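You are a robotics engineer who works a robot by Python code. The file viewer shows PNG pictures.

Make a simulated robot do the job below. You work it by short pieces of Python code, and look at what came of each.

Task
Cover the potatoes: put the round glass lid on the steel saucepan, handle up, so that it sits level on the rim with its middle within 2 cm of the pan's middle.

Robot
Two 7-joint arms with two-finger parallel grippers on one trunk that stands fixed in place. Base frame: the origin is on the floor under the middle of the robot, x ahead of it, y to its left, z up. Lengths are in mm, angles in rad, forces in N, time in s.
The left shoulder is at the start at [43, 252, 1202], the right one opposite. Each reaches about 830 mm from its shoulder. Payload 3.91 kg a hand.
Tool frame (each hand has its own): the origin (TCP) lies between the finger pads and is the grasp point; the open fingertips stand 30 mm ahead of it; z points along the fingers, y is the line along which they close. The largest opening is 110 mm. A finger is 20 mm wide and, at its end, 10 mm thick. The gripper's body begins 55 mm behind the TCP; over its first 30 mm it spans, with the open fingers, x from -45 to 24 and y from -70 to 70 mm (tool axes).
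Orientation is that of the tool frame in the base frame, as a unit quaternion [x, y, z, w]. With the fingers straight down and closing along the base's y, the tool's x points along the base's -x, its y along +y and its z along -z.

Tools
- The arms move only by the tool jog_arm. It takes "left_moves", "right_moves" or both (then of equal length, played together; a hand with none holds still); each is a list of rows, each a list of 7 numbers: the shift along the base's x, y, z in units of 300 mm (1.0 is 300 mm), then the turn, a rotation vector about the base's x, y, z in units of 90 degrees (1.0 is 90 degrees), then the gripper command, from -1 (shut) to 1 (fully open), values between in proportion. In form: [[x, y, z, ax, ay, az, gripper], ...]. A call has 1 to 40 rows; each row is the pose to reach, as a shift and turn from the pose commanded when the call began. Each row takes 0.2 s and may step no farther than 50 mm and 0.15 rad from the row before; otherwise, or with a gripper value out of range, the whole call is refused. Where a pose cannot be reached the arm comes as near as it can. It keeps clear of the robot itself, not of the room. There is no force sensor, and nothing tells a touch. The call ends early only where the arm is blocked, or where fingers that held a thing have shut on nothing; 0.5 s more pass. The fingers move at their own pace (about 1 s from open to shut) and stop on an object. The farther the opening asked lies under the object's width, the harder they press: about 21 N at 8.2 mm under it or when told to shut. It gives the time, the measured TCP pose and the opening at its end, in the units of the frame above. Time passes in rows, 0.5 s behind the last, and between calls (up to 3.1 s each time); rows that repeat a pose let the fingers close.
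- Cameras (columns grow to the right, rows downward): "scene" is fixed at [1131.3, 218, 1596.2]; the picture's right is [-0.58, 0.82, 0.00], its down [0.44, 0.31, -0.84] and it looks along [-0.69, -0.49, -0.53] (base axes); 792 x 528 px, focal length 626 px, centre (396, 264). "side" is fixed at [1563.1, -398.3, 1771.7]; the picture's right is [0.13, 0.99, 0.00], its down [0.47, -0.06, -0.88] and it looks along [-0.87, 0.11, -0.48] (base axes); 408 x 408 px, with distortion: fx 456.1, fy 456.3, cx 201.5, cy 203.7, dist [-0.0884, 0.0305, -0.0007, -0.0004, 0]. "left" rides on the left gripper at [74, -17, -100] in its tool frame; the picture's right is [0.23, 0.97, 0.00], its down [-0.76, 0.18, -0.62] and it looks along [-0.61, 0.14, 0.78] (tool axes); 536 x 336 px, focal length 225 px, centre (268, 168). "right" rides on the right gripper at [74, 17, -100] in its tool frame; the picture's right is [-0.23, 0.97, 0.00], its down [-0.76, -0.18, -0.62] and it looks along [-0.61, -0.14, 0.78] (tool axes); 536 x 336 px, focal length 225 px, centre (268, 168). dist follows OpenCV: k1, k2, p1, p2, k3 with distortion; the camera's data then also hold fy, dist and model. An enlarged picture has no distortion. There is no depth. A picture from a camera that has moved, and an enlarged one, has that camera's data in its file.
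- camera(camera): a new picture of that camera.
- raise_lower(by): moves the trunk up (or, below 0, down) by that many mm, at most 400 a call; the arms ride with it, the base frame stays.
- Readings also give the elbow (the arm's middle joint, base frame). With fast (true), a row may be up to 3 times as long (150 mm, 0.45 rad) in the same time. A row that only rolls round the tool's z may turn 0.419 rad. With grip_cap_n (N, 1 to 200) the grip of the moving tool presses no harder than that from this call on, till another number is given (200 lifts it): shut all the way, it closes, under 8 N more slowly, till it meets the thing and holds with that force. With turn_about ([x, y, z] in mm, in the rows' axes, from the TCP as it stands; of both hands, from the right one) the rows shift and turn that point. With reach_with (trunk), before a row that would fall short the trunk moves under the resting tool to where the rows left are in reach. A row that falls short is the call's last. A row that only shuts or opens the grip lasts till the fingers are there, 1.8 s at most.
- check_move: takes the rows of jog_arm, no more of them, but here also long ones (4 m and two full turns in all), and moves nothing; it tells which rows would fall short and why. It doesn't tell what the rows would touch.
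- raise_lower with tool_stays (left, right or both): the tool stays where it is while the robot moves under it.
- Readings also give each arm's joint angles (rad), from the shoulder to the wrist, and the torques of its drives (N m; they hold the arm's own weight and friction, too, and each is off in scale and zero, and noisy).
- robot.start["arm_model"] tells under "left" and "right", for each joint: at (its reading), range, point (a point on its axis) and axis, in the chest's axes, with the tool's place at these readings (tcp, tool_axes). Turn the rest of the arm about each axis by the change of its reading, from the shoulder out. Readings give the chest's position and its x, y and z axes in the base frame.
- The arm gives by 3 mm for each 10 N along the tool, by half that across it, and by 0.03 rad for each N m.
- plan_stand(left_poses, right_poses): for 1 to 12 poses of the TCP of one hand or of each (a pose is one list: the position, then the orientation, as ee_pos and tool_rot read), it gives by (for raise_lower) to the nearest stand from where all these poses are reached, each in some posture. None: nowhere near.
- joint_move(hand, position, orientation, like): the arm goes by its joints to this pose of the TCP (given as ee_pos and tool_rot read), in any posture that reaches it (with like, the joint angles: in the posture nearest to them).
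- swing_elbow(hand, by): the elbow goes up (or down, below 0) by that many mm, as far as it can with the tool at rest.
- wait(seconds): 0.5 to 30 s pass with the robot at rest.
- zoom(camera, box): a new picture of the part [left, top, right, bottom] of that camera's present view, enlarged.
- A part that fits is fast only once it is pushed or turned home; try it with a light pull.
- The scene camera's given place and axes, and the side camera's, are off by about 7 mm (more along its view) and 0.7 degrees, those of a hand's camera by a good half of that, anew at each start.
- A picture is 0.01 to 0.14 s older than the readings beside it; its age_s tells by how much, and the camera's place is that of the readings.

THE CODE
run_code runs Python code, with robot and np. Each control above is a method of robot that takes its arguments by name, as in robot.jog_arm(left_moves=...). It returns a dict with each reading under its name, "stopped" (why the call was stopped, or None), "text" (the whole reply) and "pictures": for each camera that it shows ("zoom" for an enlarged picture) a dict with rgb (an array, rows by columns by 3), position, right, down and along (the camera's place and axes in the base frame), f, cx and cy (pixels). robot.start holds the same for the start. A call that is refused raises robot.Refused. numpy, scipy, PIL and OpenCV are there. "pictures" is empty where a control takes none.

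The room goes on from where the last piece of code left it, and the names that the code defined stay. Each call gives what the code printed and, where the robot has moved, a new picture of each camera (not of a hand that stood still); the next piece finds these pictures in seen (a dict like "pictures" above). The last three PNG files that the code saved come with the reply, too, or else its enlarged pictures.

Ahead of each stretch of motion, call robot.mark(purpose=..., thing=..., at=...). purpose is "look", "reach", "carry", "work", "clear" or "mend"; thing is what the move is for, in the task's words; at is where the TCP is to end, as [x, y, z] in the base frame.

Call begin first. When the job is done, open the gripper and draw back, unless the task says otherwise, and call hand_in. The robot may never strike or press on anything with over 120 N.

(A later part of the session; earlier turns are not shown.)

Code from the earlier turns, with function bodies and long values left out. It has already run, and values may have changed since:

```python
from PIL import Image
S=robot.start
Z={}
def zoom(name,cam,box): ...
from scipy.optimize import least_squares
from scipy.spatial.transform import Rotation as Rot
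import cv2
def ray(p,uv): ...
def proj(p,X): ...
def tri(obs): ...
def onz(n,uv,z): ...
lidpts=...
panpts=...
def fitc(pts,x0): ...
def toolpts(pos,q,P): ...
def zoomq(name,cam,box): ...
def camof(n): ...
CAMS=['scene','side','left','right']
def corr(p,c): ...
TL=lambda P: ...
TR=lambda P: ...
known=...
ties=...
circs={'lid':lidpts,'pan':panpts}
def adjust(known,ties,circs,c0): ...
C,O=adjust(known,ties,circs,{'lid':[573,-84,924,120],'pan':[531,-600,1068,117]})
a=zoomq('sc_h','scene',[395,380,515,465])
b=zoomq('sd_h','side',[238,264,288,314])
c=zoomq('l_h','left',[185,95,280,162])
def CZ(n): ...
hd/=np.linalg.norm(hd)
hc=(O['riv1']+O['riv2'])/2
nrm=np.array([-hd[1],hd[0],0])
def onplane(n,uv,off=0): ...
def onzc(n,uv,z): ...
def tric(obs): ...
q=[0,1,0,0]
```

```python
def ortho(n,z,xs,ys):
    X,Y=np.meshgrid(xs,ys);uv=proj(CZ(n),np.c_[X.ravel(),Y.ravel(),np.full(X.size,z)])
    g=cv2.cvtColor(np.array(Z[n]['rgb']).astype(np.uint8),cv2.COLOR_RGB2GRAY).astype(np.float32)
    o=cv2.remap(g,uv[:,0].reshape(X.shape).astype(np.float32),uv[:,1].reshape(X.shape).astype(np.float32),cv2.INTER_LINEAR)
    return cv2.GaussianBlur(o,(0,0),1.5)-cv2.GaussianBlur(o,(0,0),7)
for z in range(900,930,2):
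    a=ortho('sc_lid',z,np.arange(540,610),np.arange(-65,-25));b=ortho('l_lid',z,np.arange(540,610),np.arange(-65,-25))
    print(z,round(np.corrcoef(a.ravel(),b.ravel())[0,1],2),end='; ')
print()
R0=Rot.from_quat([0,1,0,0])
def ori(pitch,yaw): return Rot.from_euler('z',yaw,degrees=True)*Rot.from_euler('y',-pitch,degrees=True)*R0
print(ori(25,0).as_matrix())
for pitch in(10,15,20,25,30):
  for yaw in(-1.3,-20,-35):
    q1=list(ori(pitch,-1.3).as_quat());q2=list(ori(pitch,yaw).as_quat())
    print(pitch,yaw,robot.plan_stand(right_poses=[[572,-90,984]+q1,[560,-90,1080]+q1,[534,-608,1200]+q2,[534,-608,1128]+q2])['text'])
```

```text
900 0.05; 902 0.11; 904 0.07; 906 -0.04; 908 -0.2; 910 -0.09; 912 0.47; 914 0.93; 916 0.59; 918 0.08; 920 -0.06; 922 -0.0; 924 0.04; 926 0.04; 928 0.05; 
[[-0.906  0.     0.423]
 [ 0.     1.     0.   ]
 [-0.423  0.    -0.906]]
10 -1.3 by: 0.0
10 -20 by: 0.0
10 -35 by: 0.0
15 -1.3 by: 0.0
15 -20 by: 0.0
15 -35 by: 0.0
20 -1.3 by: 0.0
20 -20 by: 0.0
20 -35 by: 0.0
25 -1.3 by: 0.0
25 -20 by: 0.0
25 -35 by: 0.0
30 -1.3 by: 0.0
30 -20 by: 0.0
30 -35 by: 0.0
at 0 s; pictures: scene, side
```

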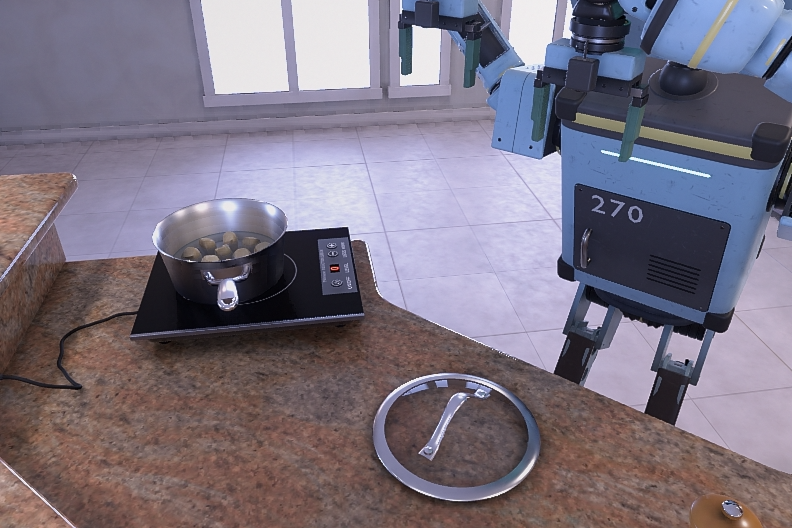

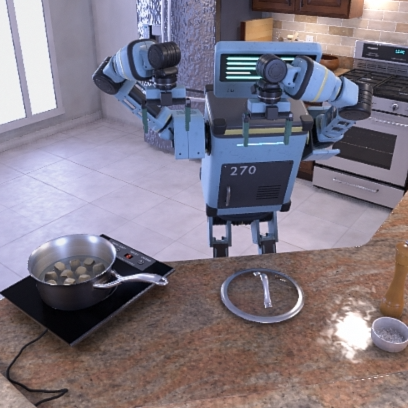

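```python
from scipy.spatial.transform import Slerp
from math import comb
def bez(P,t):
    P=np.array(P,float);n=len(P)-1
    return sum(comb(n,i)*np.outer((1-t)**(n-i)*t**i,P[i]) for i in range(n+1))
def ease(n):
    t=np.arange(1,n+1)/n;return 0.3*t+0.7*(3*t*t-2*t**3)
def path(P,n):
    t=np.linspace(0,1,500);B=bez(P,t);s=np.r_[0,np.cumsum(np.linalg.norm(np.diff(B,axis=0),axis=1))]
    u=ease(n);return bez(P,np.interp(u*s[-1],s,t)),u
def rows(p0,r0,ps,rs,gs):
    return [[*((p-p0)/300),*((r*r0.inv()).as_rotvec()/(np.pi/2)),float(g)] for p,r,g in zip(ps,rs,gs)]
gcmd=lambda mm:mm/55-1
p0=np.array(S['right_ee_pos']);r0=Rot.from_quat(S['right_tool_rot'])
Rg=ori(20,-1.3);zt=Rg.as_matrix()[:,2]
G=np.array([572.7,-89.6,984.])
pre=G-zt*70
ps,u=path([p0,[450,-330,1260],[520,-220,1110],pre],15)
sl=Slerp([0,1],Rot.concatenate([r0,Rg]))
rs=[sl(x) for x in u];gs=[gcmd(110-50*x) for x in u]
rows1=rows(p0,r0,ps,rs,gs)
print(np.linalg.norm(np.diff(np.vstack([p0,ps]),axis=0),axis=1).max())
Rp=ori(20,-30)
ex=[G,G+[0,0,50],np.array([560,-200,1170]),np.array([540,-400,1205]),np.array([534,-608,1190]),np.array([534,-608,1132])]
exr=[Rg,Rg,ori(20,-8),ori(20,-18),Rp,Rp]
r=robot.check_move(right_moves=rows1+rows(p0,r0,ex,exr,[0]*6))
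print(r['text']);print({k:v for k,v in r.items() if k not in('text','pictures')})
```

```text
44.92200601200162
right hand would fall short: row 13, 14, 15, 16, 17, 18 (row 13: joint 2 at its end (1 is at the shoulder); short by 20.0 mm and 0.017 rad; another posture of the arm reaches the last pose; with reach_with the robot looks for a place from which the rows are in reach)
{'stopped': None, 'right hand would fall short': 'row 13, 14, 15, 16, 17, 18 (row 13: joint 2 at its end (1 is at the shoulder); short by 20.0 mm and 0.017 rad; another posture of the arm reaches the last pose; with reach_with the robot looks for a place from which the rows are in reach)'}
at 0 s; pictures: scene, side
```

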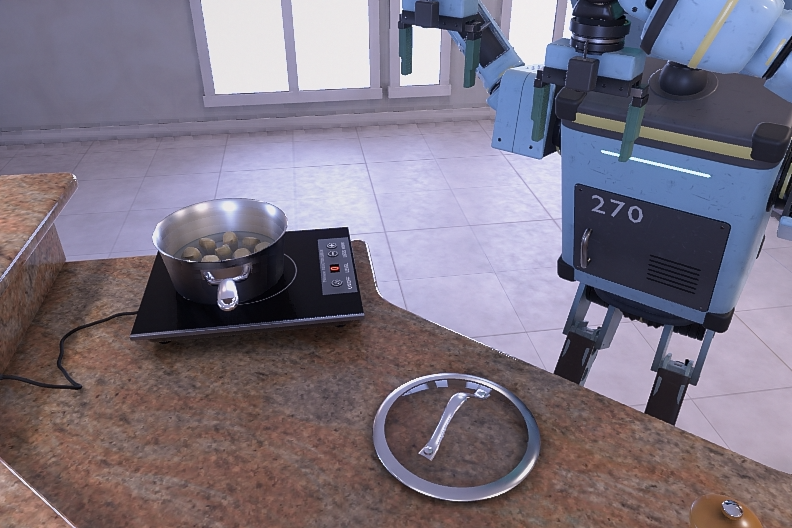

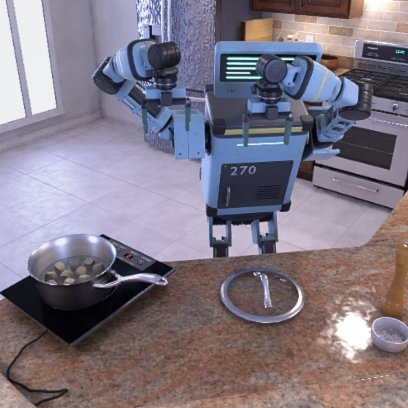

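```python
AM=S['arm_model'];CH=np.array(S['chest axes']).T;CP=np.array(S['chest position'])
def fk(q,h='right'):
    m=AM[h];R=np.eye(3);t=np.zeros(3);pts=[]
    for i in range(7):
        p=np.array(m['point'][i]);a=np.array(m['axis'][i]);a=a/np.linalg.norm(a)
        pts.append(R@p+t)
        Ri=Rot.from_rotvec(a*(q[i]-m['at'][i])).as_matrix()
        t=t+R@(p-Ri@p);R=R@Ri
    tcp=R@np.array(m['tcp'])+t;T=R@np.array(m['tool_axes']).T
    return CP+CH@tcp,CH@T,(CH@np.array(pts).T).T+CP
q0=np.array(S['right_joint angles']);print(fk(q0));print(fk(S['left_joint angles'],'left'))
lim=np.array(AM['right']['range'])
def ik(p,r,qi,w=0.0):
    def res(q):
        a,T,_=fk(q);return np.r_[a-p,200*Rot.from_matrix(T@r.as_matrix().T).as_rotvec(),w*(q-qi)]
    s=least_squares(res,np.clip(qi,lim[:,0]+1e-3,lim[:,1]-1e-3),bounds=(lim[:,0],lim[:,1]));return s.x,np.linalg.norm(s.fun[:6])
rng=np.random.default_rng(0)
for nm,p,r in(('grasp',G,Rg),('place',np.array([534,-608,1135]),Rp)):
    sol=[]
    for i in range(25):
        q,e=ik(p,r,rng.uniform(lim[:,0],lim[:,1]))
        if e<1: sol.append(q)
    print(nm)
    for q in sorted(sol,key=lambda q:q[0]): print(q,fk(q)[2][3].round())
```

```text
(array([ 279.427, -330.804, 1348.592]), array([[-1.   ,  0.   , -0.   ],
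       [ 0.   ,  1.   , -0.001],
       [ 0.   , -0.002, -1.   ]]), array([[  43.448, -183.104, 1201.812],
       [  43.434, -253.104, 1201.812],
       [  35.009, -328.378, 1266.863],
       [  38.867, -493.207, 1434.122],
       [ 119.579, -453.266, 1483.55 ],
       [ 279.45 , -330.506, 1538.54 ],
       [ 279.491, -330.592, 1483.541]]))
(array([ 363.174,  -49.638, 1322.952]), array([[-1.   , -0.002,  0.   ],
       [-0.002,  1.   , -0.002],
       [-0.   , -0.002, -1.   ]]), array([[  43.52 ,  180.896, 1201.812],
       [  43.534,  250.896, 1201.812],
       [ 125.134,  254.398, 1259.215],
       [ 312.581,  233.171, 1399.216],
       [ 345.396,  147.856, 1446.209],
       [ 363.024,  -49.254, 1512.901],
       [ 363.021,  -49.378, 1457.935]]))
grasp
[ 1.016 -0.397 -0.082  1.575 -0.378 -1.938  0.097] [ 259. -122.  983.]
[ 1.024 -0.335 -0.146  1.575 -0.29  -1.96   0.166] [ 265. -140.  979.]
[ 1.222  0.122 -0.675  1.575  0.435 -1.92   0.739] [ 316. -275. 1010.]
[ 1.406  0.289 -0.978  1.576 -2.398  1.773 -2.174] [ 337. -324. 1060.]
[ 1.594  0.377 -1.253  1.575  0.959 -1.612  1.109] [ 351. -349. 1112.]
[ 1.677  0.397 -1.37   1.576 -2.103  1.54  -1.986] [ 355. -355. 1135.]
[ 1.714  0.403 -1.421  1.576 -2.07   1.508 -1.968] [ 356. -356. 1145.]
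[ 1.728  0.405 -1.441  1.576 -2.057  1.495 -1.961] [ 357. -357. 1149.]
[ 1.84   0.411 -1.595  1.576 -1.961  1.395 -1.914] [ 360. -358. 1180.]
[ 2.381  0.171 -2.392  1.575  1.739 -0.785  1.303] [ 348. -289. 1334.]
[ 2.466  0.064 -2.549  1.576 -1.223  0.643 -1.896] [ 339. -258. 1358.]
place
[-1.136  1.921  1.79   1.262  1.325 -1.579  0.529] [ 184. -556. 1222.]
[-0.359  2.056  0.58   1.262  1.798 -1.22   0.533] [ 171. -540. 1316.]
[-0.278  2.133  0.382  1.262 -1.21   1.129 -2.638] [ 174. -529. 1339.]
[-0.213  2.295  0.088  1.262  2.214 -0.972  0.404] [ 185. -501. 1376.]
[-0.212  2.304  0.075  1.262  2.23  -0.965  0.397] [ 186. -499. 1378.]
[-0.212  2.406 -0.074  1.262 -0.711  0.884 -2.84 ] [ 197. -478. 1396.]
[ 1.51   1.068 -0.529  1.262  0.955 -1.826  0.415] [ 214. -537. 1159.]
[ 1.646  1.146 -0.794  1.262  1.105 -1.734  0.471] [ 200. -548. 1182.]
[ 2.014  1.222 -1.364  1.262  1.329 -1.576  0.53 ] [ 183. -556. 1223.]
[ 2.031  1.223 -1.388  1.262 -1.805  1.57  -2.61 ] [ 183. -556. 1225.]
[2.066 0.026 1.438 1.262 1.701 1.49  2.368] [ 371. -291. 1258.]
[ 2.132  0.02   1.532  1.262 -1.531 -1.42  -0.779] [ 367. -290. 1277.]
[ 2.371  1.215 -1.878  1.262  1.499 -1.445  0.551] [ 175. -555. 1258.]
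[2.373 0.053 1.88  1.262 1.256 1.159 2.399] [ 343. -299. 1342.]
[ 2.422  1.209 -1.954  1.262  1.526 -1.425  0.552] [ 174. -554. 1263.]
[ 2.78   1.088 -2.556  1.262 -1.348  1.222 -2.608] [ 171. -540. 1315.]
at 0 s; pictures: none, as the robot has not moved
```

```python
def segd(a,b,c,d):
    t=np.linspace(0,1,30)[:,None];A=a+(b-a)*t;B=c+(d-c)*t
    return np.linalg.norm(A[:,None]-B[None],axis=2).min()
lf=(TL([0,-65,30]),TL([0,-70,-130]))
for back in(100,120):
  pre=G-zt*back
  qpre,e=ik(pre,Rg,np.array([1.8,0.45,-1.3,1.65,-2.0,1.6,-2.0]));print(pre,qpre,e)
  for t in np.linspace(0,1,11):
    a,T,P=fk(q0+(qpre-q0)*t)
    d=(pre-p0)/np.linalg.norm(pre-p0);dev=np.linalg.norm(np.cross(a-p0,d))
    print(round(t,1),a.round(),T[:,2],'elbow',P[3].round(),'dev',round(dev),'clear',round(segd(P[4],P[5],*lf)),round(segd(P[5],a,*lf)))
```

```text
[ 538.507  -88.824 1077.969] [ 1.9    0.441 -1.4    1.717 -1.889  1.637 -1.882] 2.391402393884479e-13
0.0 [ 279. -331. 1349.] [-0.    -0.001 -1.   ] elbow [  39. -493. 1434.] dev 2 clear 244 228
0.1 [ 292. -397. 1326.] [ 0.083  0.118 -0.989] elbow [  22. -534. 1381.] dev 71 clear 319 291
0.2 [ 309. -444. 1285.] [ 0.137  0.223 -0.965] elbow [  23. -564. 1322.] dev 136 clear 377 335
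0.3 [ 336. -467. 1233.] [ 0.16   0.311 -0.937] elbow [  40. -582. 1263.] dev 187 clear 413 360
0.4 [ 372. -462. 1180.] [ 0.153  0.376 -0.914] elbow [  75. -586. 1210.] dev 219 clear 418 367
0.5 [ 414. -430. 1133.] [ 0.127  0.408 -0.904] elbow [ 121. -576. 1169.] dev 225 clear 394 357
0.6 [ 456. -375. 1099.] [ 0.097  0.401 -0.911] elbow [ 176. -554. 1144.] dev 207 clear 346 329
0.7 [ 491. -306. 1079.] [ 0.084  0.348 -0.934] elbow [ 233. -520. 1136.] dev 168 clear 284 280
0.8 [ 516. -230. 1071.] [ 0.112  0.253 -0.961] elbow [ 285. -477. 1145.] dev 115 clear 215 215
0.9 [ 531. -156. 1072.] [ 0.196  0.127 -0.972] elbow [ 328. -425. 1170.] dev 57 clear 152 152
1.0 [ 539.  -89. 1078.] [ 0.342 -0.008 -0.94 ] elbow [ 357. -368. 1205.] dev 0 clear 109 120
[ 531.668  -88.669 1096.763] [ 1.883  0.433 -1.322  1.733 -1.894  1.712 -1.885] 2.966861718903645e-11
0.0 [ 279. -331. 1349.] [-0.    -0.001 -1.   ] elbow [  39. -493. 1434.] dev 2 clear 244 228
0.1 [ 291. -396. 1327.] [ 0.081  0.113 -0.99 ] elbow [  23. -534. 1381.] dev 70 clear 318 291
0.2 [ 307. -444. 1287.] [ 0.133  0.215 -0.968] elbow [  23. -564. 1322.] dev 133 clear 376 335
0.3 [ 332. -467. 1236.] [ 0.154  0.301 -0.941] elbow [  41. -582. 1263.] dev 185 clear 411 359
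0.4 [ 367. -462. 1185.] [ 0.147  0.364 -0.92 ] elbow [  75. -586. 1210.] dev 217 clear 416 365
0.5 [ 409. -431. 1140.] [ 0.122  0.396 -0.91 ] elbow [ 122. -576. 1169.] dev 225 clear 393 355
0.6 [ 450. -378. 1109.] [ 0.094  0.389 -0.916] elbow [ 176. -554. 1143.] dev 209 clear 346 326
0.7 [ 486. -310. 1091.] [ 0.083  0.338 -0.937] elbow [ 233. -520. 1135.] dev 172 clear 283 278
0.8 [ 511. -235. 1085.] [ 0.112  0.246 -0.963] elbow [ 285. -476. 1144.] dev 120 clear 212 212
0.9 [ 526. -159. 1088.] [ 0.197  0.123 -0.973] elbow [ 328. -424. 1167.] dev 60 clear 145 145
1.0 [ 532.  -89. 1097.] [ 0.342 -0.008 -0.94 ] elbow [ 358. -366. 1202.] dev 0 clear 98 109
at 0 s; pictures: none, as the robot has not moved
```

```python
pre=G+np.array([-18,0.4,88])
for q1 in(1.5,1.7,1.9,2.1,2.3,2.5):
    def res(q):
        a,T,_=fk(q);return np.r_[a-pre,200*Rot.from_matrix(T@Rg.as_matrix().T).as_rotvec(),100*(q[0]-q1)]
    q=least_squares(res,[q1,0.4,-1.4,1.7,-1.9,1.6,-1.9]).x
    A=[fk(q0+(q-q0)*t) for t in np.linspace(0,1,21)]
    d=(pre-p0)/np.linalg.norm(pre-p0)
    print(q,'elbow',A[-1][2][3].round(),'dev',round(max(np.linalg.norm(np.cross(a[0]-p0,d)) for a in A)),'minz',round(min(a[0][2] for a in A)),'clear',round(min(segd(a[2][4],a[2][5],*lf) for a in A)))
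```

```text
[ 1.5    0.248 -0.859  1.651 -2.34   1.989 -2.161] elbow [ 353. -313. 1090.] dev 267 minz 1037 clear 130
[ 1.7    0.37  -1.147  1.651 -2.083  1.793 -2.008] elbow [ 359. -348. 1148.] dev 248 minz 1053 clear 127
[ 1.9    0.425 -1.418  1.651 -1.895  1.604 -1.924] elbow [ 359. -363. 1204.] dev 230 minz 1064 clear 123
[ 2.1    0.429 -1.683  1.651 -1.73   1.414 -1.877] elbow [ 353. -364. 1259.] dev 214 minz 1070 clear 117
[ 2.3    0.382 -1.953  1.651 -1.56   1.211 -1.861] elbow [ 342. -351. 1314.] dev 197 minz 1070 clear 109
[ 2.5    0.273 -2.237  1.651 -1.344  0.977 -1.892] elbow [ 325. -320. 1369.] dev 176 minz 1066 clear 97
at 0 s; pictures: none, as the robot has not moved
```

```python
robot.mark(purpose='reach',thing='round glass lid',at=[float(v) for v in G])
try:
    r=robot.joint_move(hand='right',position=[float(v) for v in pre],orientation=[float(v) for v in Rg.as_quat()],like=[2.33,0.37,-2.0,1.65,-1.53,1.18,-1.86])
    print(r['text'])
except robot.Refused as e: print('refused',e)
```

```text
clock: 5.4
left_ee_pos: [362.5, -48.4, 1322.8]
left_tool_rot: [-0.001, 1.0, -0.001, 0.0]
left_finger_gap: 110.1
left_joint angles: [2.52, 0.035, -1.351, 1.349, -0.993, 1.895, -1.658]
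left_joint torques: [20.66, 2.6, 7.82, -1.92, 0.07, 0.09, 0.11]
left_elbow: [311.3, 236.7, 1400.1]
right_ee_pos: [554.1, -88.9, 1072.9]
right_tool_rot: [0.013, 0.985, -0.001, 0.174]
right_finger_gap: 110.0
right_joint angles: [2.306, 0.384, -1.962, 1.655, -1.557, 1.204, -1.855]
right_joint torques: [22.83, 0.11, 7.22, -1.85, -0.27, -0.04, -0.08]
right_elbow: [342.6, -351.6, 1316.8]
trunk travel left (down, up): [-458.0, 56.0]
chest position: [24.7, -1.1, 1208.5]
chest axes: [[0.9442, 0.0, -0.3293], [0.0, 1.0, 0.0], [0.3293, 0.0, 0.9442]]
at 5 s; pictures: scene, right, side
```

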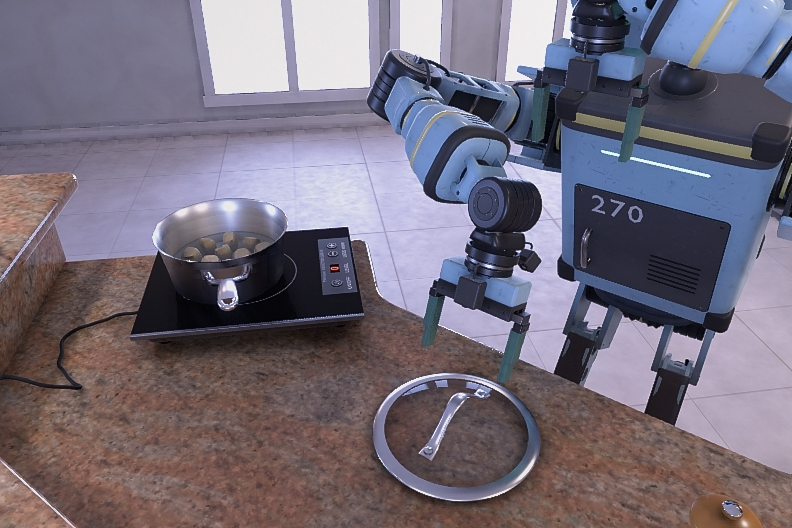

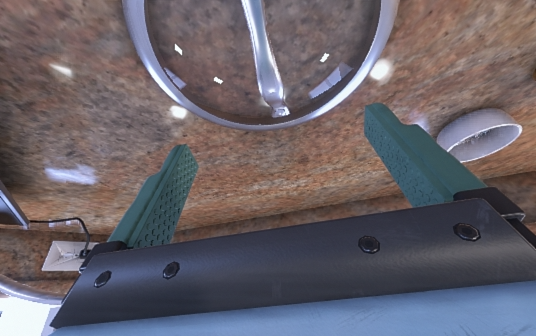

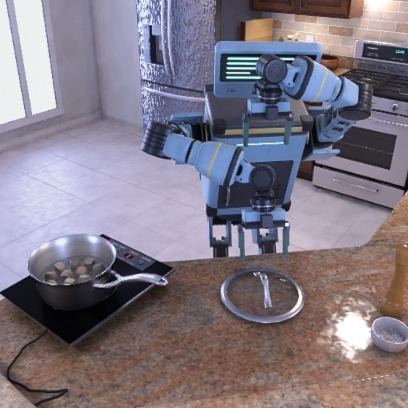

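```python
cur=r
def circ(c,R=None,z=None,n=72):
    t=np.linspace(0,2*np.pi,n,endpoint=False);R=c[3] if R is None else R;z=c[2] if z is None else z
    return np.c_[c[0]+R*np.cos(t),c[1]+R*np.sin(t),np.full(n,z)]
def dots(im,n,P,col=(255,0,0)):
    for uv in proj(CZ(n),P):
        if np.abs(uv).max()<5000: cv2.circle(im,tuple(int(round(v)) for v in uv),1,col,-1)
def fingers(im,n,st):
    g=st['right_finger_gap']/2
    for s in(-1,1):
        P=toolpts(st['right_ee_pos'],st['right_tool_rot'],[[10,s*g,30],[-10,s*g,30],[-10,s*(g+10),30],[10,s*(g+10),30]])
        cv2.polylines(im,[proj(CZ(n),P).round().astype(np.int32)],True,(255,255,0),1)
for f,n,cam,box in(('a','r_2','right',[110,0,410,188]),('b','sc_2','scene',[330,300,600,510]),('c','sd_2','side',[205,215,320,330])):
    im=zoomq(n,cam,box);dots(im,n,circ(O['lid']));dots(im,n,np.array([O['riv1'],O['riv2'],[574,-89.6,984]]),(0,255,0));fingers(im,n,cur)
    Image.fromarray(im).resize((im.shape[1]*3//2,im.shape[0]*3//2),Image.BICUBIC).save(f+'.png')
print(robot.check_move(right_moves=rows(pre,Rg,ex,exr,[0]*6))['text'])
```

```text
every row is in reach
at 5 s; pictures: scene, side, a.png, b.png, c.png
```

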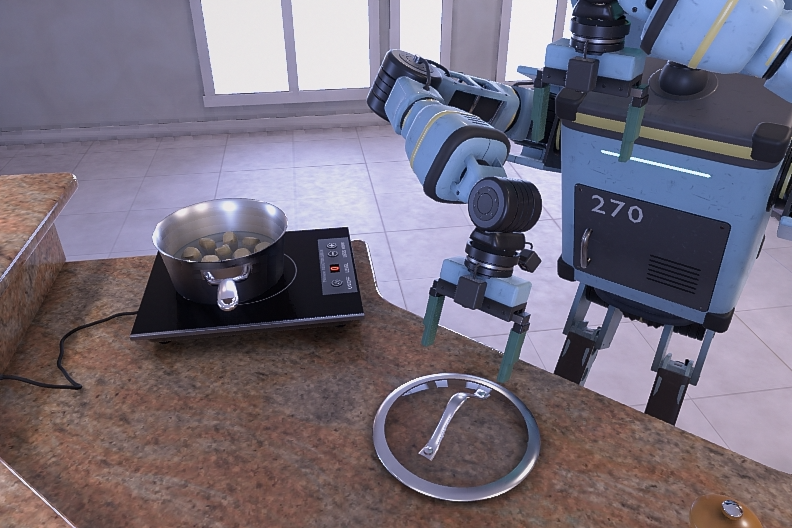

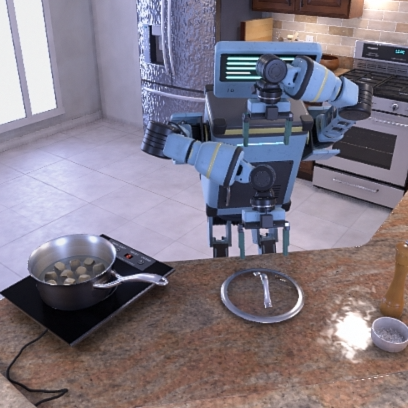

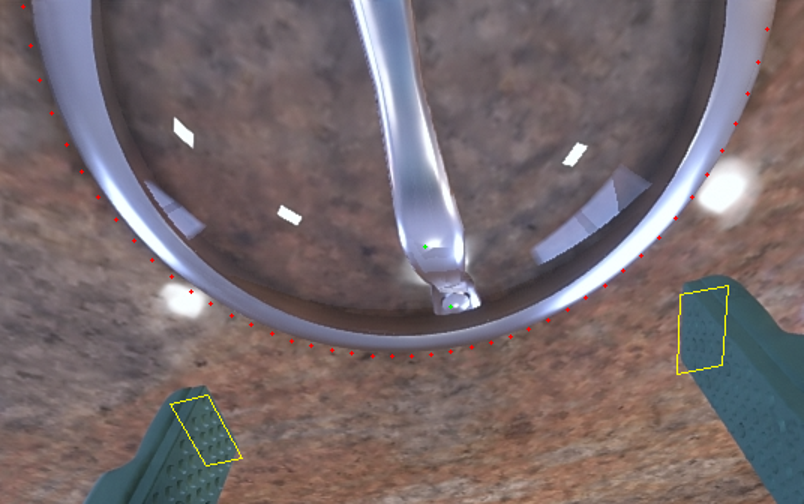

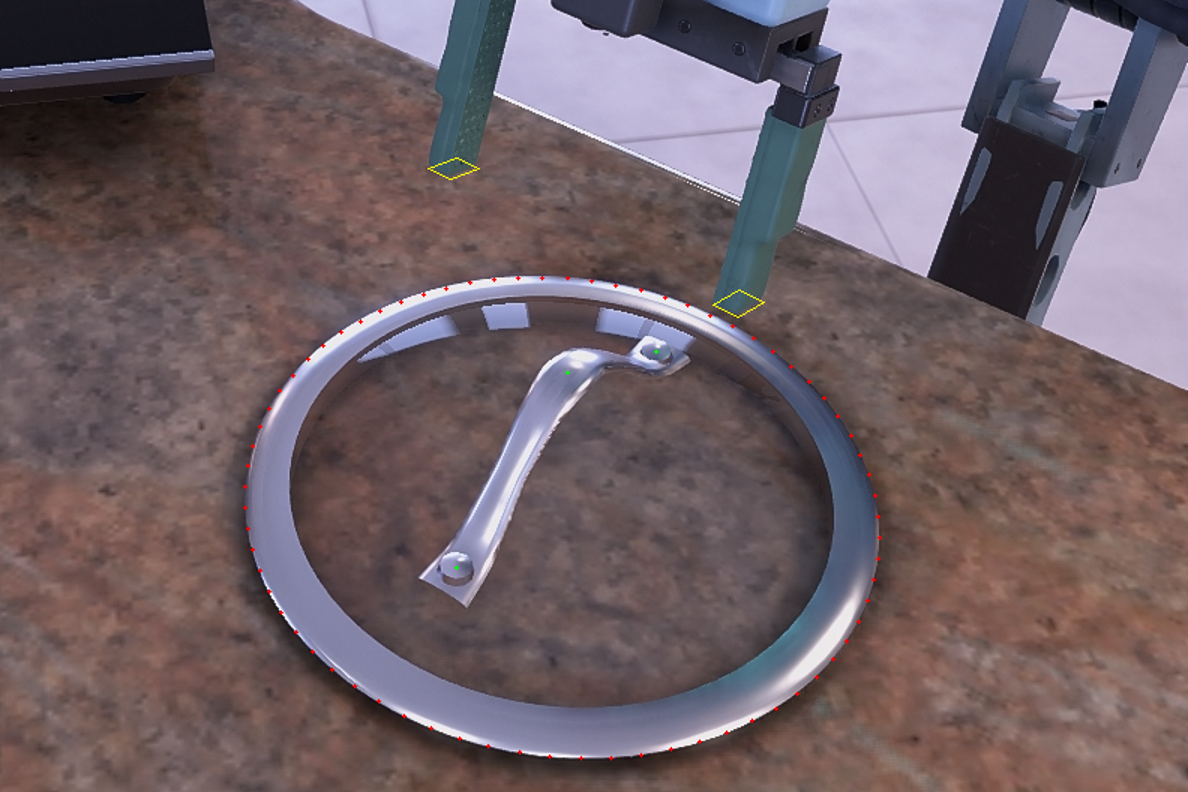

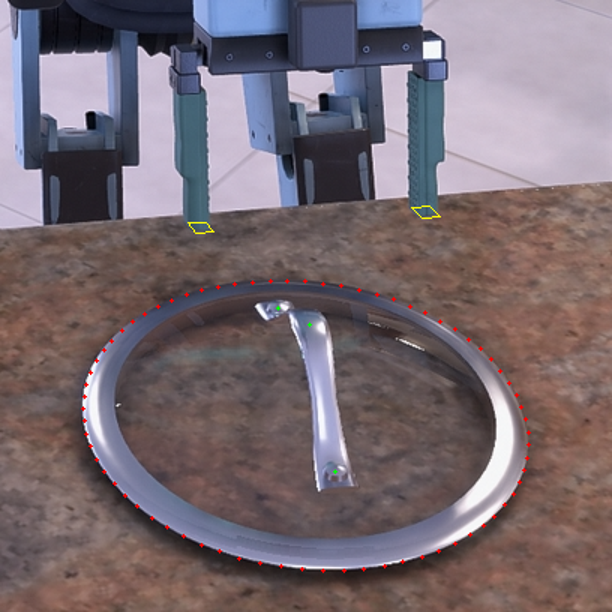

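```python
G=np.array([572.8,-89.0,983.])
u=ease(6);ps=[pre+(G-pre)*x for x in u];gs=[gcmd(110-62*x) for x in np.arange(1,7)/6]
robot.mark(purpose='reach',thing='round glass lid',at=[float(v) for v in G])
cur=robot.jog_arm(right_moves=rows(pre,Rg,ps+[G],[Rg]*7,gs+[-1]))
print(cur['text'])
for f,n,cam,box in(('b','sc_3','scene',[330,300,600,510]),('c','sd_3','side',[205,215,320,330])):
    im=zoomq(n,cam,box);dots(im,n,circ(O['lid']))
    Image.fromarray(im).resize((im.shape[1]*3//2,im.shape[0]*3//2),Image.BICUBIC).save(f+'.png')
```

```text
clock: 7.5
left_ee_pos: [361.0, -45.5, 1323.0]
left_tool_rot: [-0.001, 1.0, -0.002, 0.0]
left_finger_gap: 110.1
left_joint angles: [2.515, 0.037, -1.353, 1.351, -0.993, 1.892, -1.66]
left_joint torques: [21.03, 1.97, 8.16, -2.05, 0.11, 0.13, 0.11]
left_elbow: [312.4, 234.8, 1397.6]
right_ee_pos: [574.3, -79.1, 1004.7]
right_tool_rot: [0.011, 0.98, 0.018, 0.199]
right_finger_gap: 0.0
right_joint angles: [2.168, 0.354, -2.004, 1.599, -1.719, 1.066, -1.806]
right_joint torques: [-4.39, 2.01, -8.99, 2.3, 2.96, 5.81, -0.32]
right_elbow: [355.3, -342.3, 1275.3]
right joints allow a turn about the tool's z of: [4.887, -1.047]
trunk travel left (down, up): [-458.0, 56.0]
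chest position: [21.9, 1.4, 1209.5]
chest axes: [[0.9451, -0.0005, -0.3267], [0.0, 1.0, -0.0016], [0.3267, 0.0016, 0.9451]]
at 7 s; pictures: scene, right, side, b.png, c.png
```

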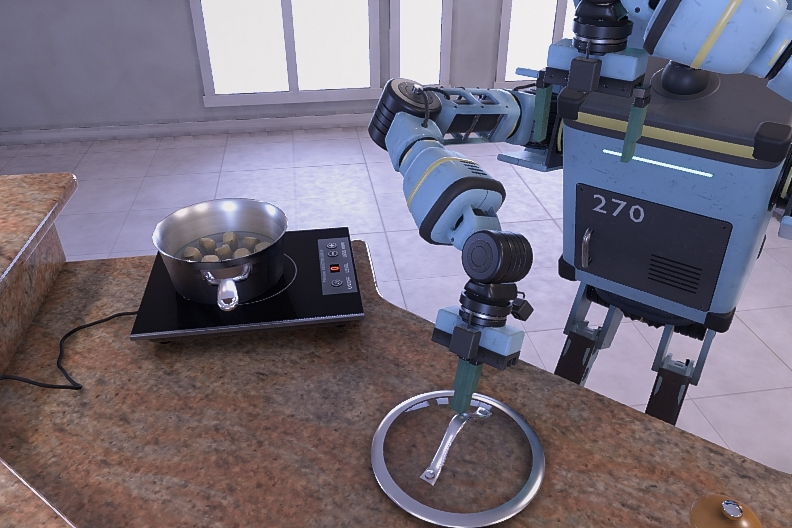

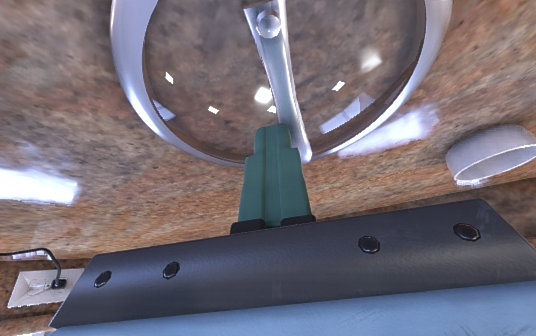

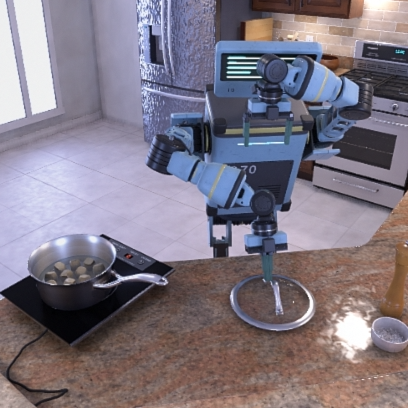

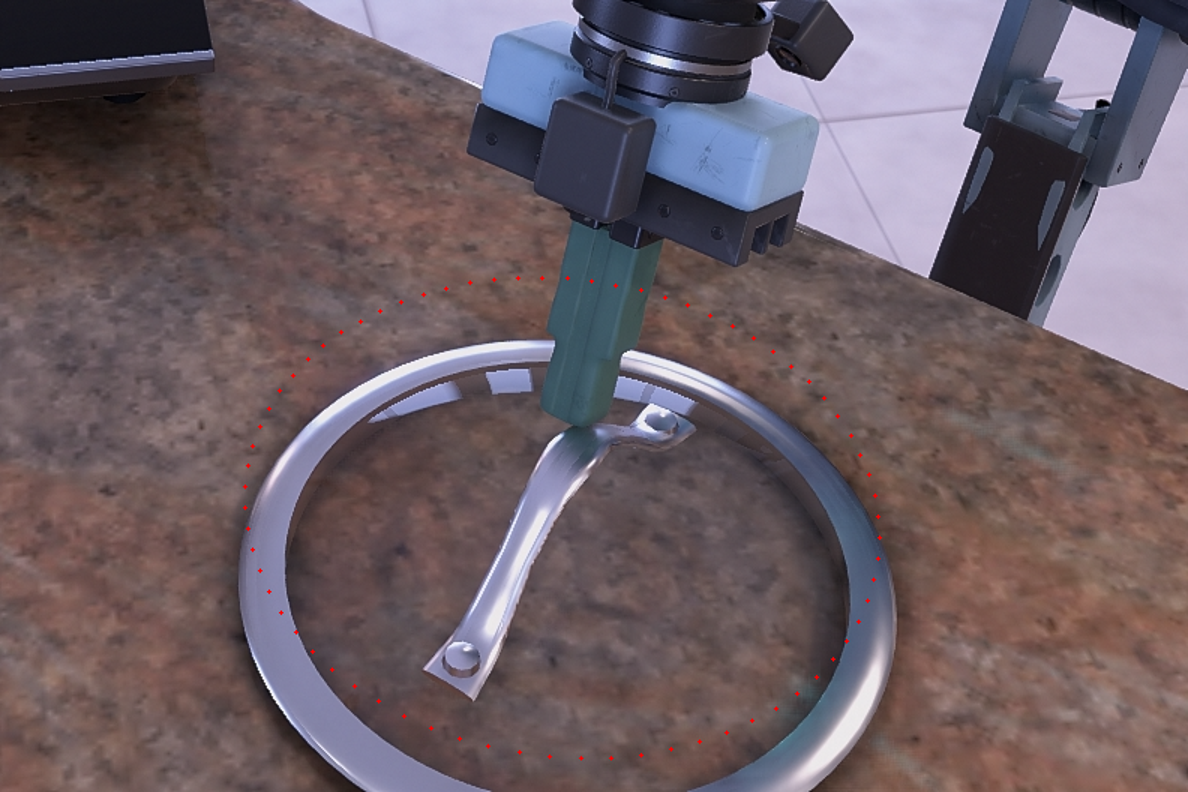

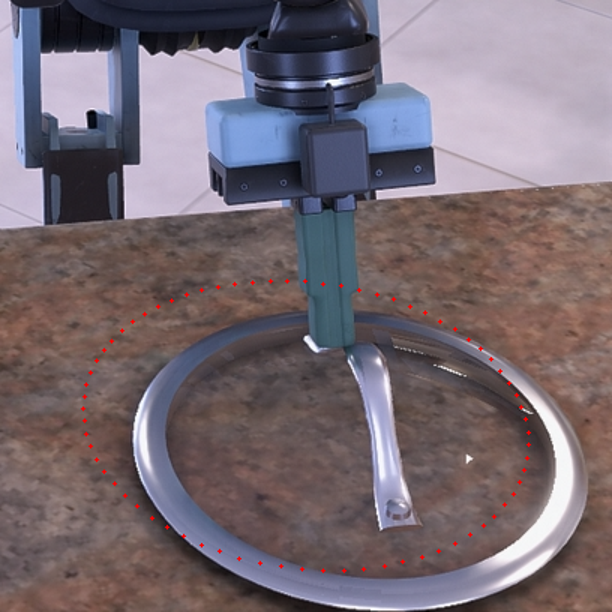

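```python
print(cur['stopped'])
print(tric([('sc_3',(462/1.5,655/1.5)),('sd_3',(398/1.5,507/1.5))]))
a1=onzc('sc_3',(660/1.5,420/1.5),942.6);a2=onzc('sc_3',(462/1.5,656/1.5),942.6)
print(a1,a2,(a1+a2)/2,np.linalg.norm(a2-a1),np.degrees(np.arctan2(*(a2-a1)[1::-1])))
def jac(q):
    q=np.array(q);a=fk(q)[0];return np.array([(fk(q+1e-4*np.eye(7)[i])[0]-a)/1e-4 for i in range(7)])/1000
dt=np.array(cur['right_joint torques'])-np.array(r['right_joint torques'])
print('force by hand',np.linalg.lstsq(jac(cur['right_joint angles']),dt,rcond=None)[0])
for f,n,cam,box in(('a','sc_4','scene',[360,380,560,528]),('b','sd_4','side',[222,245,322,345]),('c','r_4','right',[100,0,460,226])):
    im=zoomq(n,cam,box);dots(im,n,circ([*((a1+a2)/2)[:2],923.2,119.9]))
    Image.fromarray(im).resize((im.shape[1]*3//2,im.shape[0]*3//2),Image.BICUBIC).save(f+'.png')
```

```text
None
(array([675.01 , -67.534, 943.592]), array([0.087, 0.087]))
[537.161 -67.822 942.6  ] [674.567 -67.78  942.6  ] [605.864 -67.801 942.6  ] 137.40539792624799 0.01737982135224209
force by hand [ -5.315  -9.808 -45.775]
at 7 s; pictures: a.png, b.png, c.png
```

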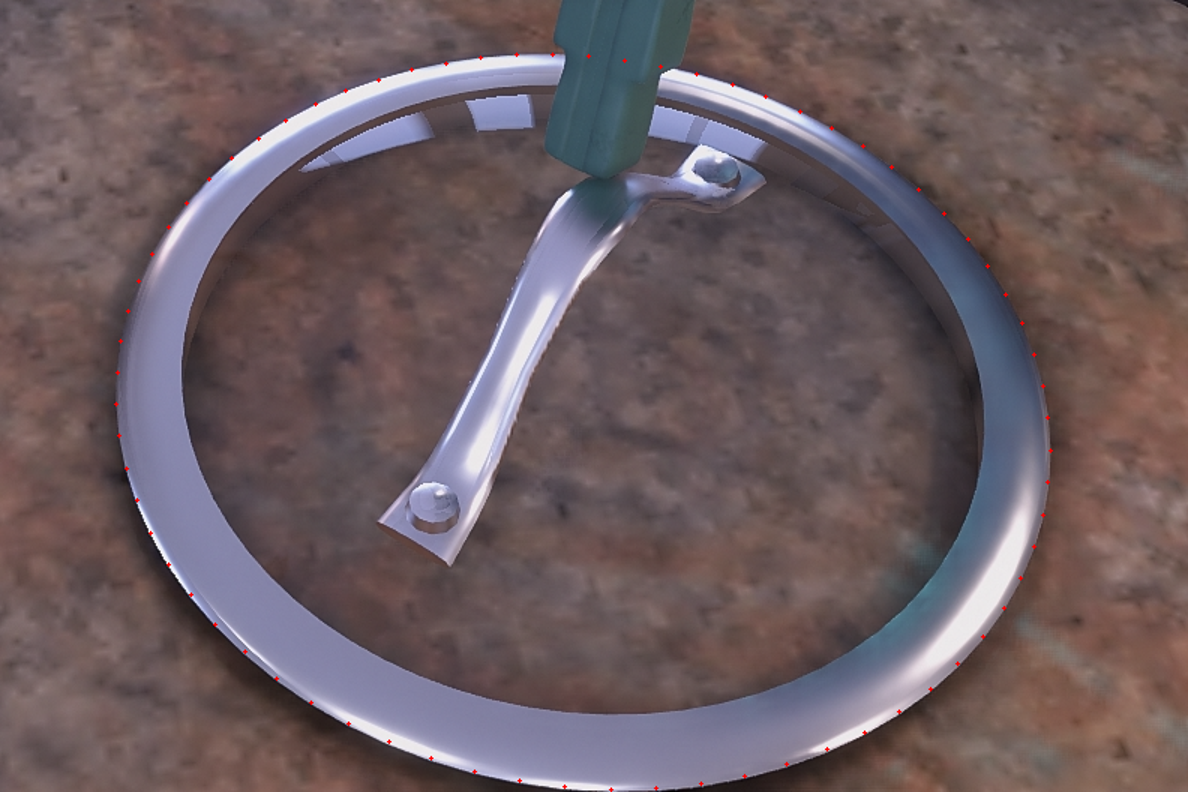

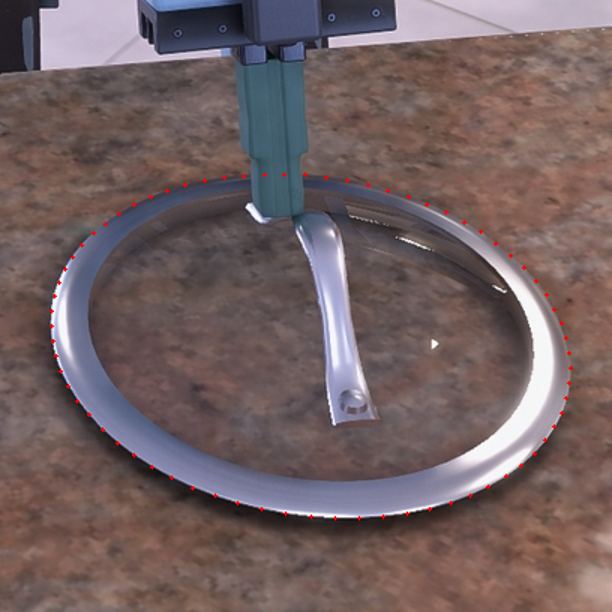

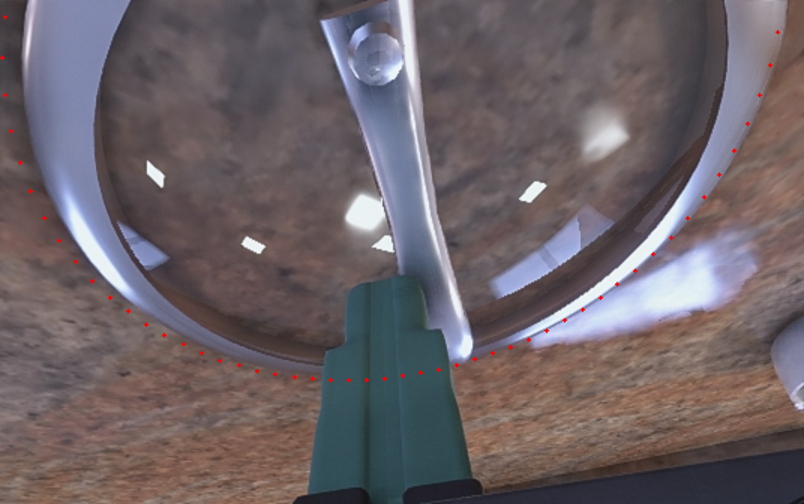

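```python
G2=np.array([604.8,-67.4,983.]);Rg2=ori(20,0)
pre2=G2+[-12,0,55]
robot.mark(purpose='mend',thing='round glass lid',at=[float(v) for v in pre2])
ps=[G+[-1,1,18],G+[-2,3,38],G+[2,8,52],pre2+[-7,-4,2],pre2]
cur=robot.jog_arm(right_moves=rows(G,Rg,ps,[Rg,Rg,ori(20,-.8),ori(20,-.3),Rg2],[-1,-1,gcmd(30),gcmd(60),gcmd(85)]))
print(cur['text'])
lid2=np.array([605.9,-67.8,923.2,119.9])
for f,n,cam,box in(('a','sc_5','scene',[330,330,600,528]),('b','sd_5','side',[215,230,330,345])):
    im=zoomq(n,cam,box);dots(im,n,circ(lid2));fingers(im,n,cur);dots(im,n,np.array([a1,a2]),(0,255,0))
    Image.fromarray(im).resize((im.shape[1]*3//2,im.shape[0]*3//2),Image.BICUBIC).save(f+'.png')
```

```text
clock: 9.5
left_ee_pos: [362.9, -46.6, 1324.0]
left_tool_rot: [-0.001, 1.0, -0.001, 0.001]
left_finger_gap: 110.1
left_joint angles: [2.52, 0.035, -1.351, 1.349, -0.993, 1.895, -1.658]
left_joint torques: [19.96, 2.35, 7.8, -1.81, 0.08, 0.06, 0.06]
left_elbow: [310.7, 232.3, 1400.7]
right_ee_pos: [592.4, -67.1, 1035.8]
right_tool_rot: [-0.002, 0.985, 0.0, 0.173]
right_finger_gap: 85.6
right_joint angles: [2.199, 0.281, -1.965, 1.456, -1.576, 1.157, -1.957]
right_joint torques: [24.67, 0.32, 7.39, -1.74, -0.14, -0.05, -0.08]
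right_elbow: [356.5, -318.9, 1286.3]
right joints allow a turn about the tool's z of: [4.887, -1.047]
trunk travel left (down, up): [-458.0, 56.0]
chest position: [26.0, -0.5, 1209.0]
chest axes: [[0.9443, 0.0, -0.329], [0.0, 1.0, 0.0], [0.329, 0.0, 0.9443]]
at 10 s; pictures: scene, right, side, a.png, b.png
```

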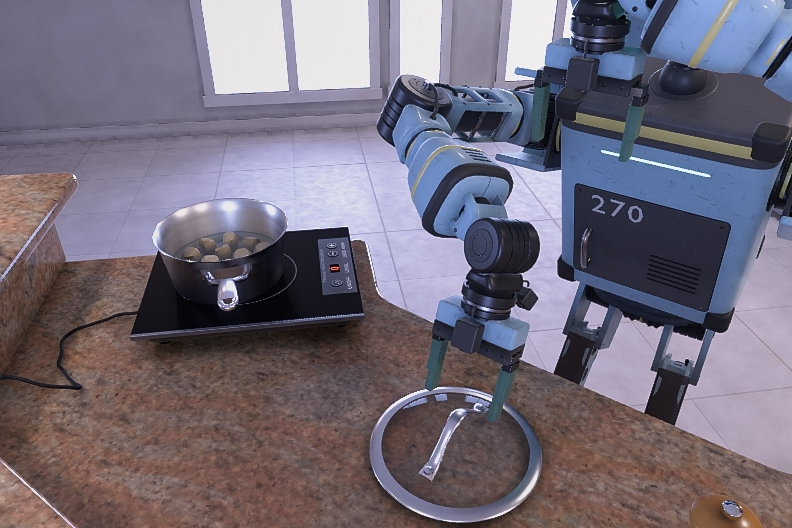

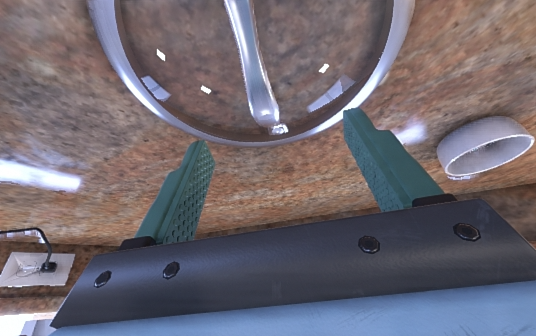

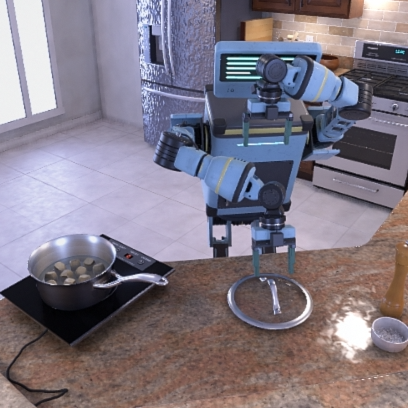

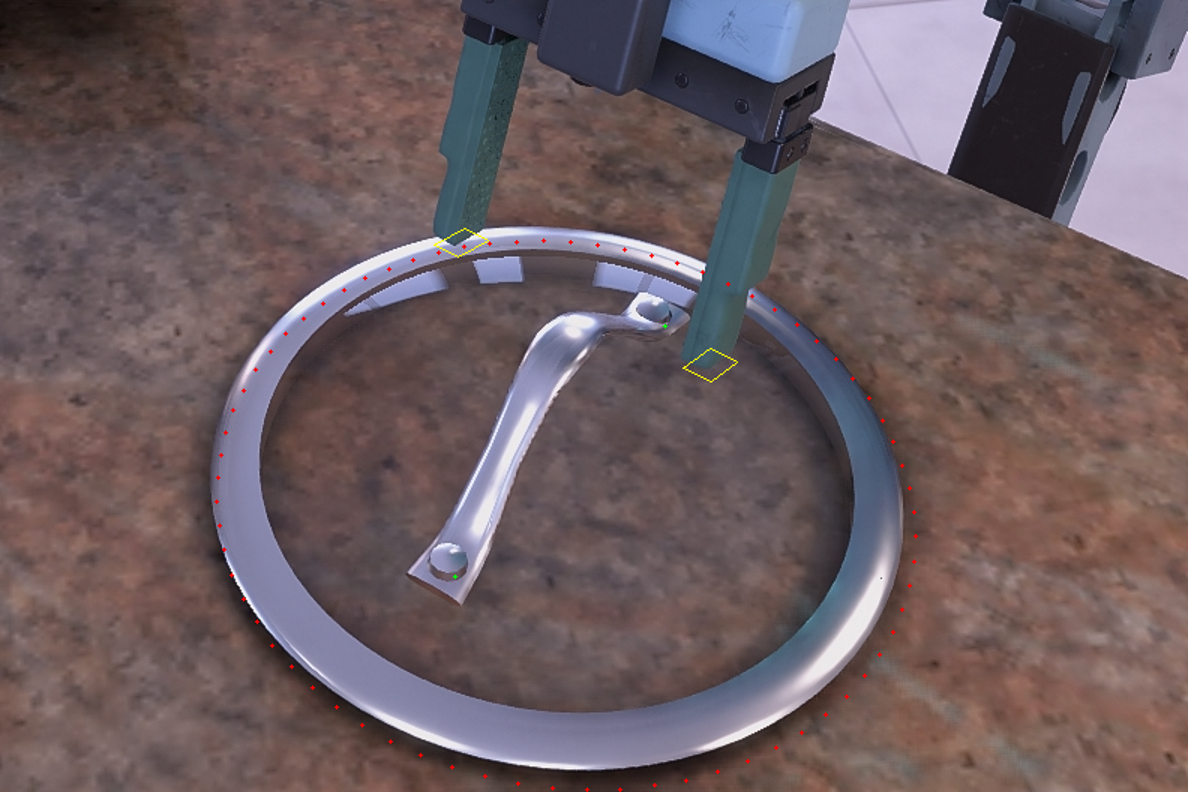

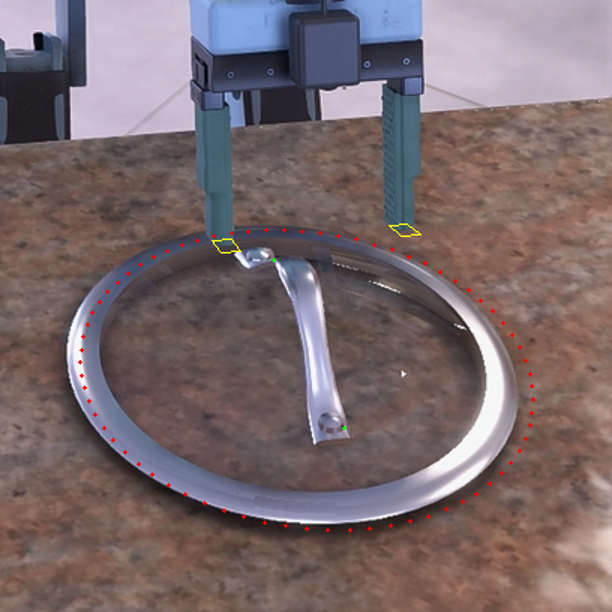

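```python
cur=robot.camera(camera='scene');print(cur['text'])
for f,n,cam,box in(('a','sc_6','scene',[330,330,600,528]),('b','sd_6','side',[215,230,330,345])):
    im=zoomq(n,cam,box)
a1=onzc('sc_5',(653/1.5,308/1.5),942.6);a2=onzc('sc_5',(448/1.5,558/1.5),942.6)
print(a1,a2,(a1+a2)/2,np.linalg.norm(a2-a1),np.degrees(np.arctan2(*(a2-a1)[1::-1])))
lid2=np.array([*((a1+a2)/2)[:2],923.2,119.9])
for f,n,cam,box in(('a','sc_6','scene',[330,330,600,528]),('b','sd_6','side',[215,230,330,345]),('c','r_6','right',[80,0,430,220])):
    im=zoomq(n,cam,box);dots(im,n,circ(lid2));dots(im,n,np.array([a1,a2]),(0,255,0))
    if 'right_ee_pos' in cur: fingers(im,n,cur)
    Image.fromarray(im).resize((im.shape[1]*3//2,im.shape[0]*3//2),Image.BICUBIC).save(f+'.png')
```

```text
taken
[531.907 -75.381 942.6  ] [669.801 -73.297 942.6  ] [600.854 -74.339 942.6  ] 137.91032684299546 0.8656751932753224
at 10 s; pictures: a.png, b.png, c.png
```

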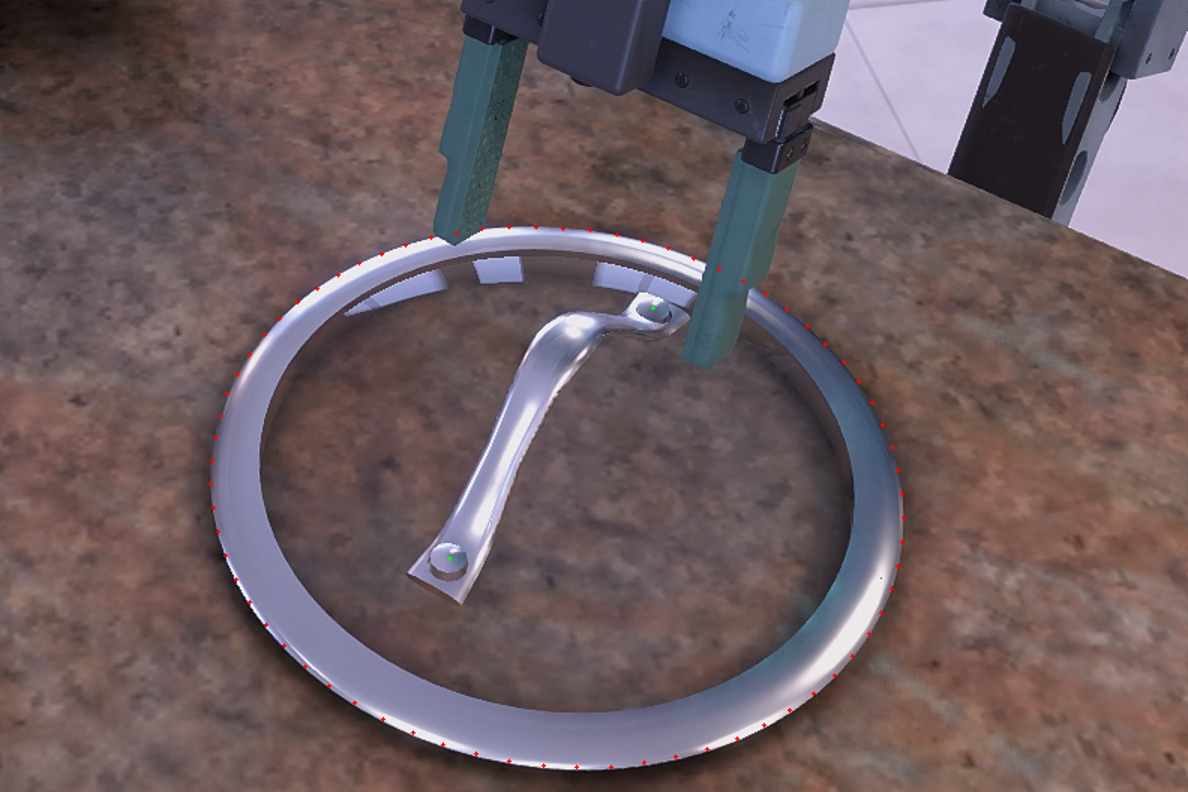

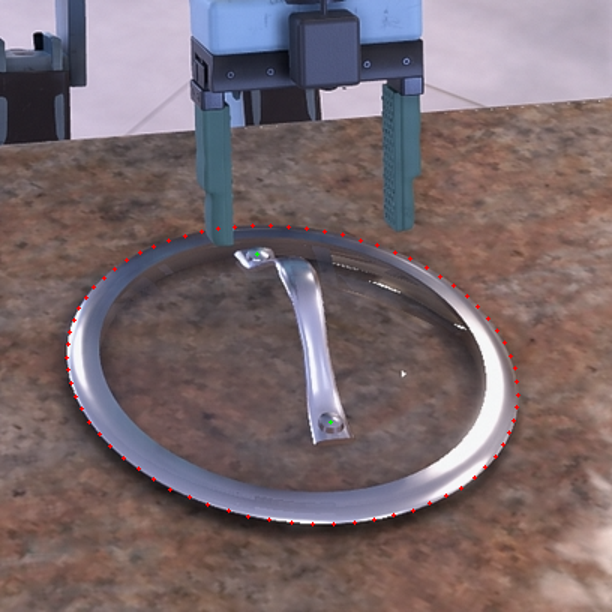

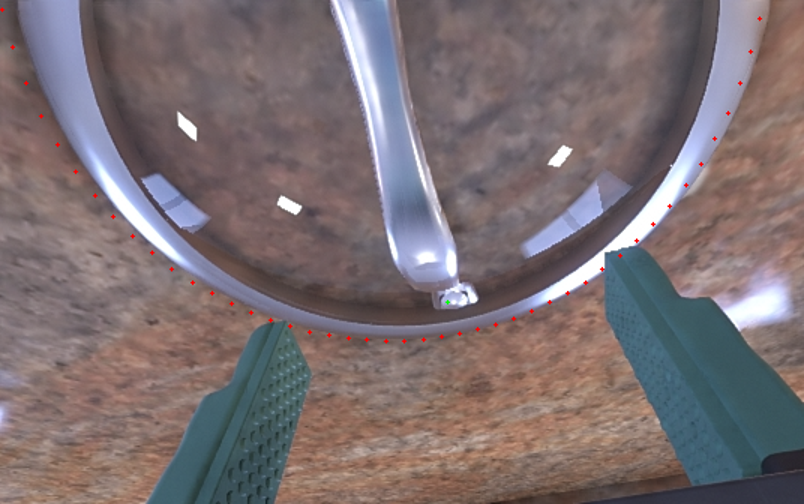

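```python
G3=np.array([599.6,-73.2,984.]);Rg3=ori(20,0.9)
robot.mark(purpose='reach',thing='round glass lid',at=[float(v) for v in G3])
u=ease(4);ps=[pre2+(G3-pre2)*x for x in u]
cur=robot.jog_arm(right_moves=rows(pre2,Rg2,ps,[ori(20,.9*x) for x in u],[gcmd(85)]*4))
print(cur['text']);free=cur
for f,n,cam,box in(('a','sc_7','scene',[330,330,600,528]),('b','sd_7','side',[215,230,330,345])):
    im=zoomq(n,cam,box);dots(im,n,circ(lid2));dots(im,n,np.array([a1,a2]),(0,255,0));fingers(im,n,cur)
    Image.fromarray(im).resize((im.shape[1]*3//2,im.shape[0]*3//2),Image.BICUBIC).save(f+'.png')
```

```text
clock: 11.6
left_ee_pos: [362.9, -46.7, 1323.6]
left_tool_rot: [-0.001, 1.0, -0.001, 0.0]
left_finger_gap: 110.1
left_joint angles: [2.519, 0.035, -1.351, 1.349, -0.993, 1.895, -1.658]
left_joint torques: [20.25, 2.37, 7.73, -1.91, 0.06, 0.04, 0.09]
left_elbow: [310.7, 232.3, 1400.7]
right_ee_pos: [598.4, -73.5, 985.5]
right_tool_rot: [-0.009, 0.985, 0.002, 0.173]
right_finger_gap: 85.6
right_joint angles: [2.11, 0.274, -2.0, 1.424, -1.648, 1.084, -1.962]
right_joint torques: [24.6, 0.76, 7.32, -1.54, -0.08, -0.08, -0.16]
right_elbow: [365.1, -318.2, 1254.9]
right joints allow a turn about the tool's z of: [5.061, -1.047]
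trunk travel left (down, up): [-458.0, 56.0]
chest position: [25.9, -0.5, 1209.1]
chest axes: [[0.9444, 0.0, -0.3289], [0.0, 1.0, 0.0], [0.3289, 0.0, 0.9444]]
at 12 s; pictures: scene, right, side, a.png, b.png
```

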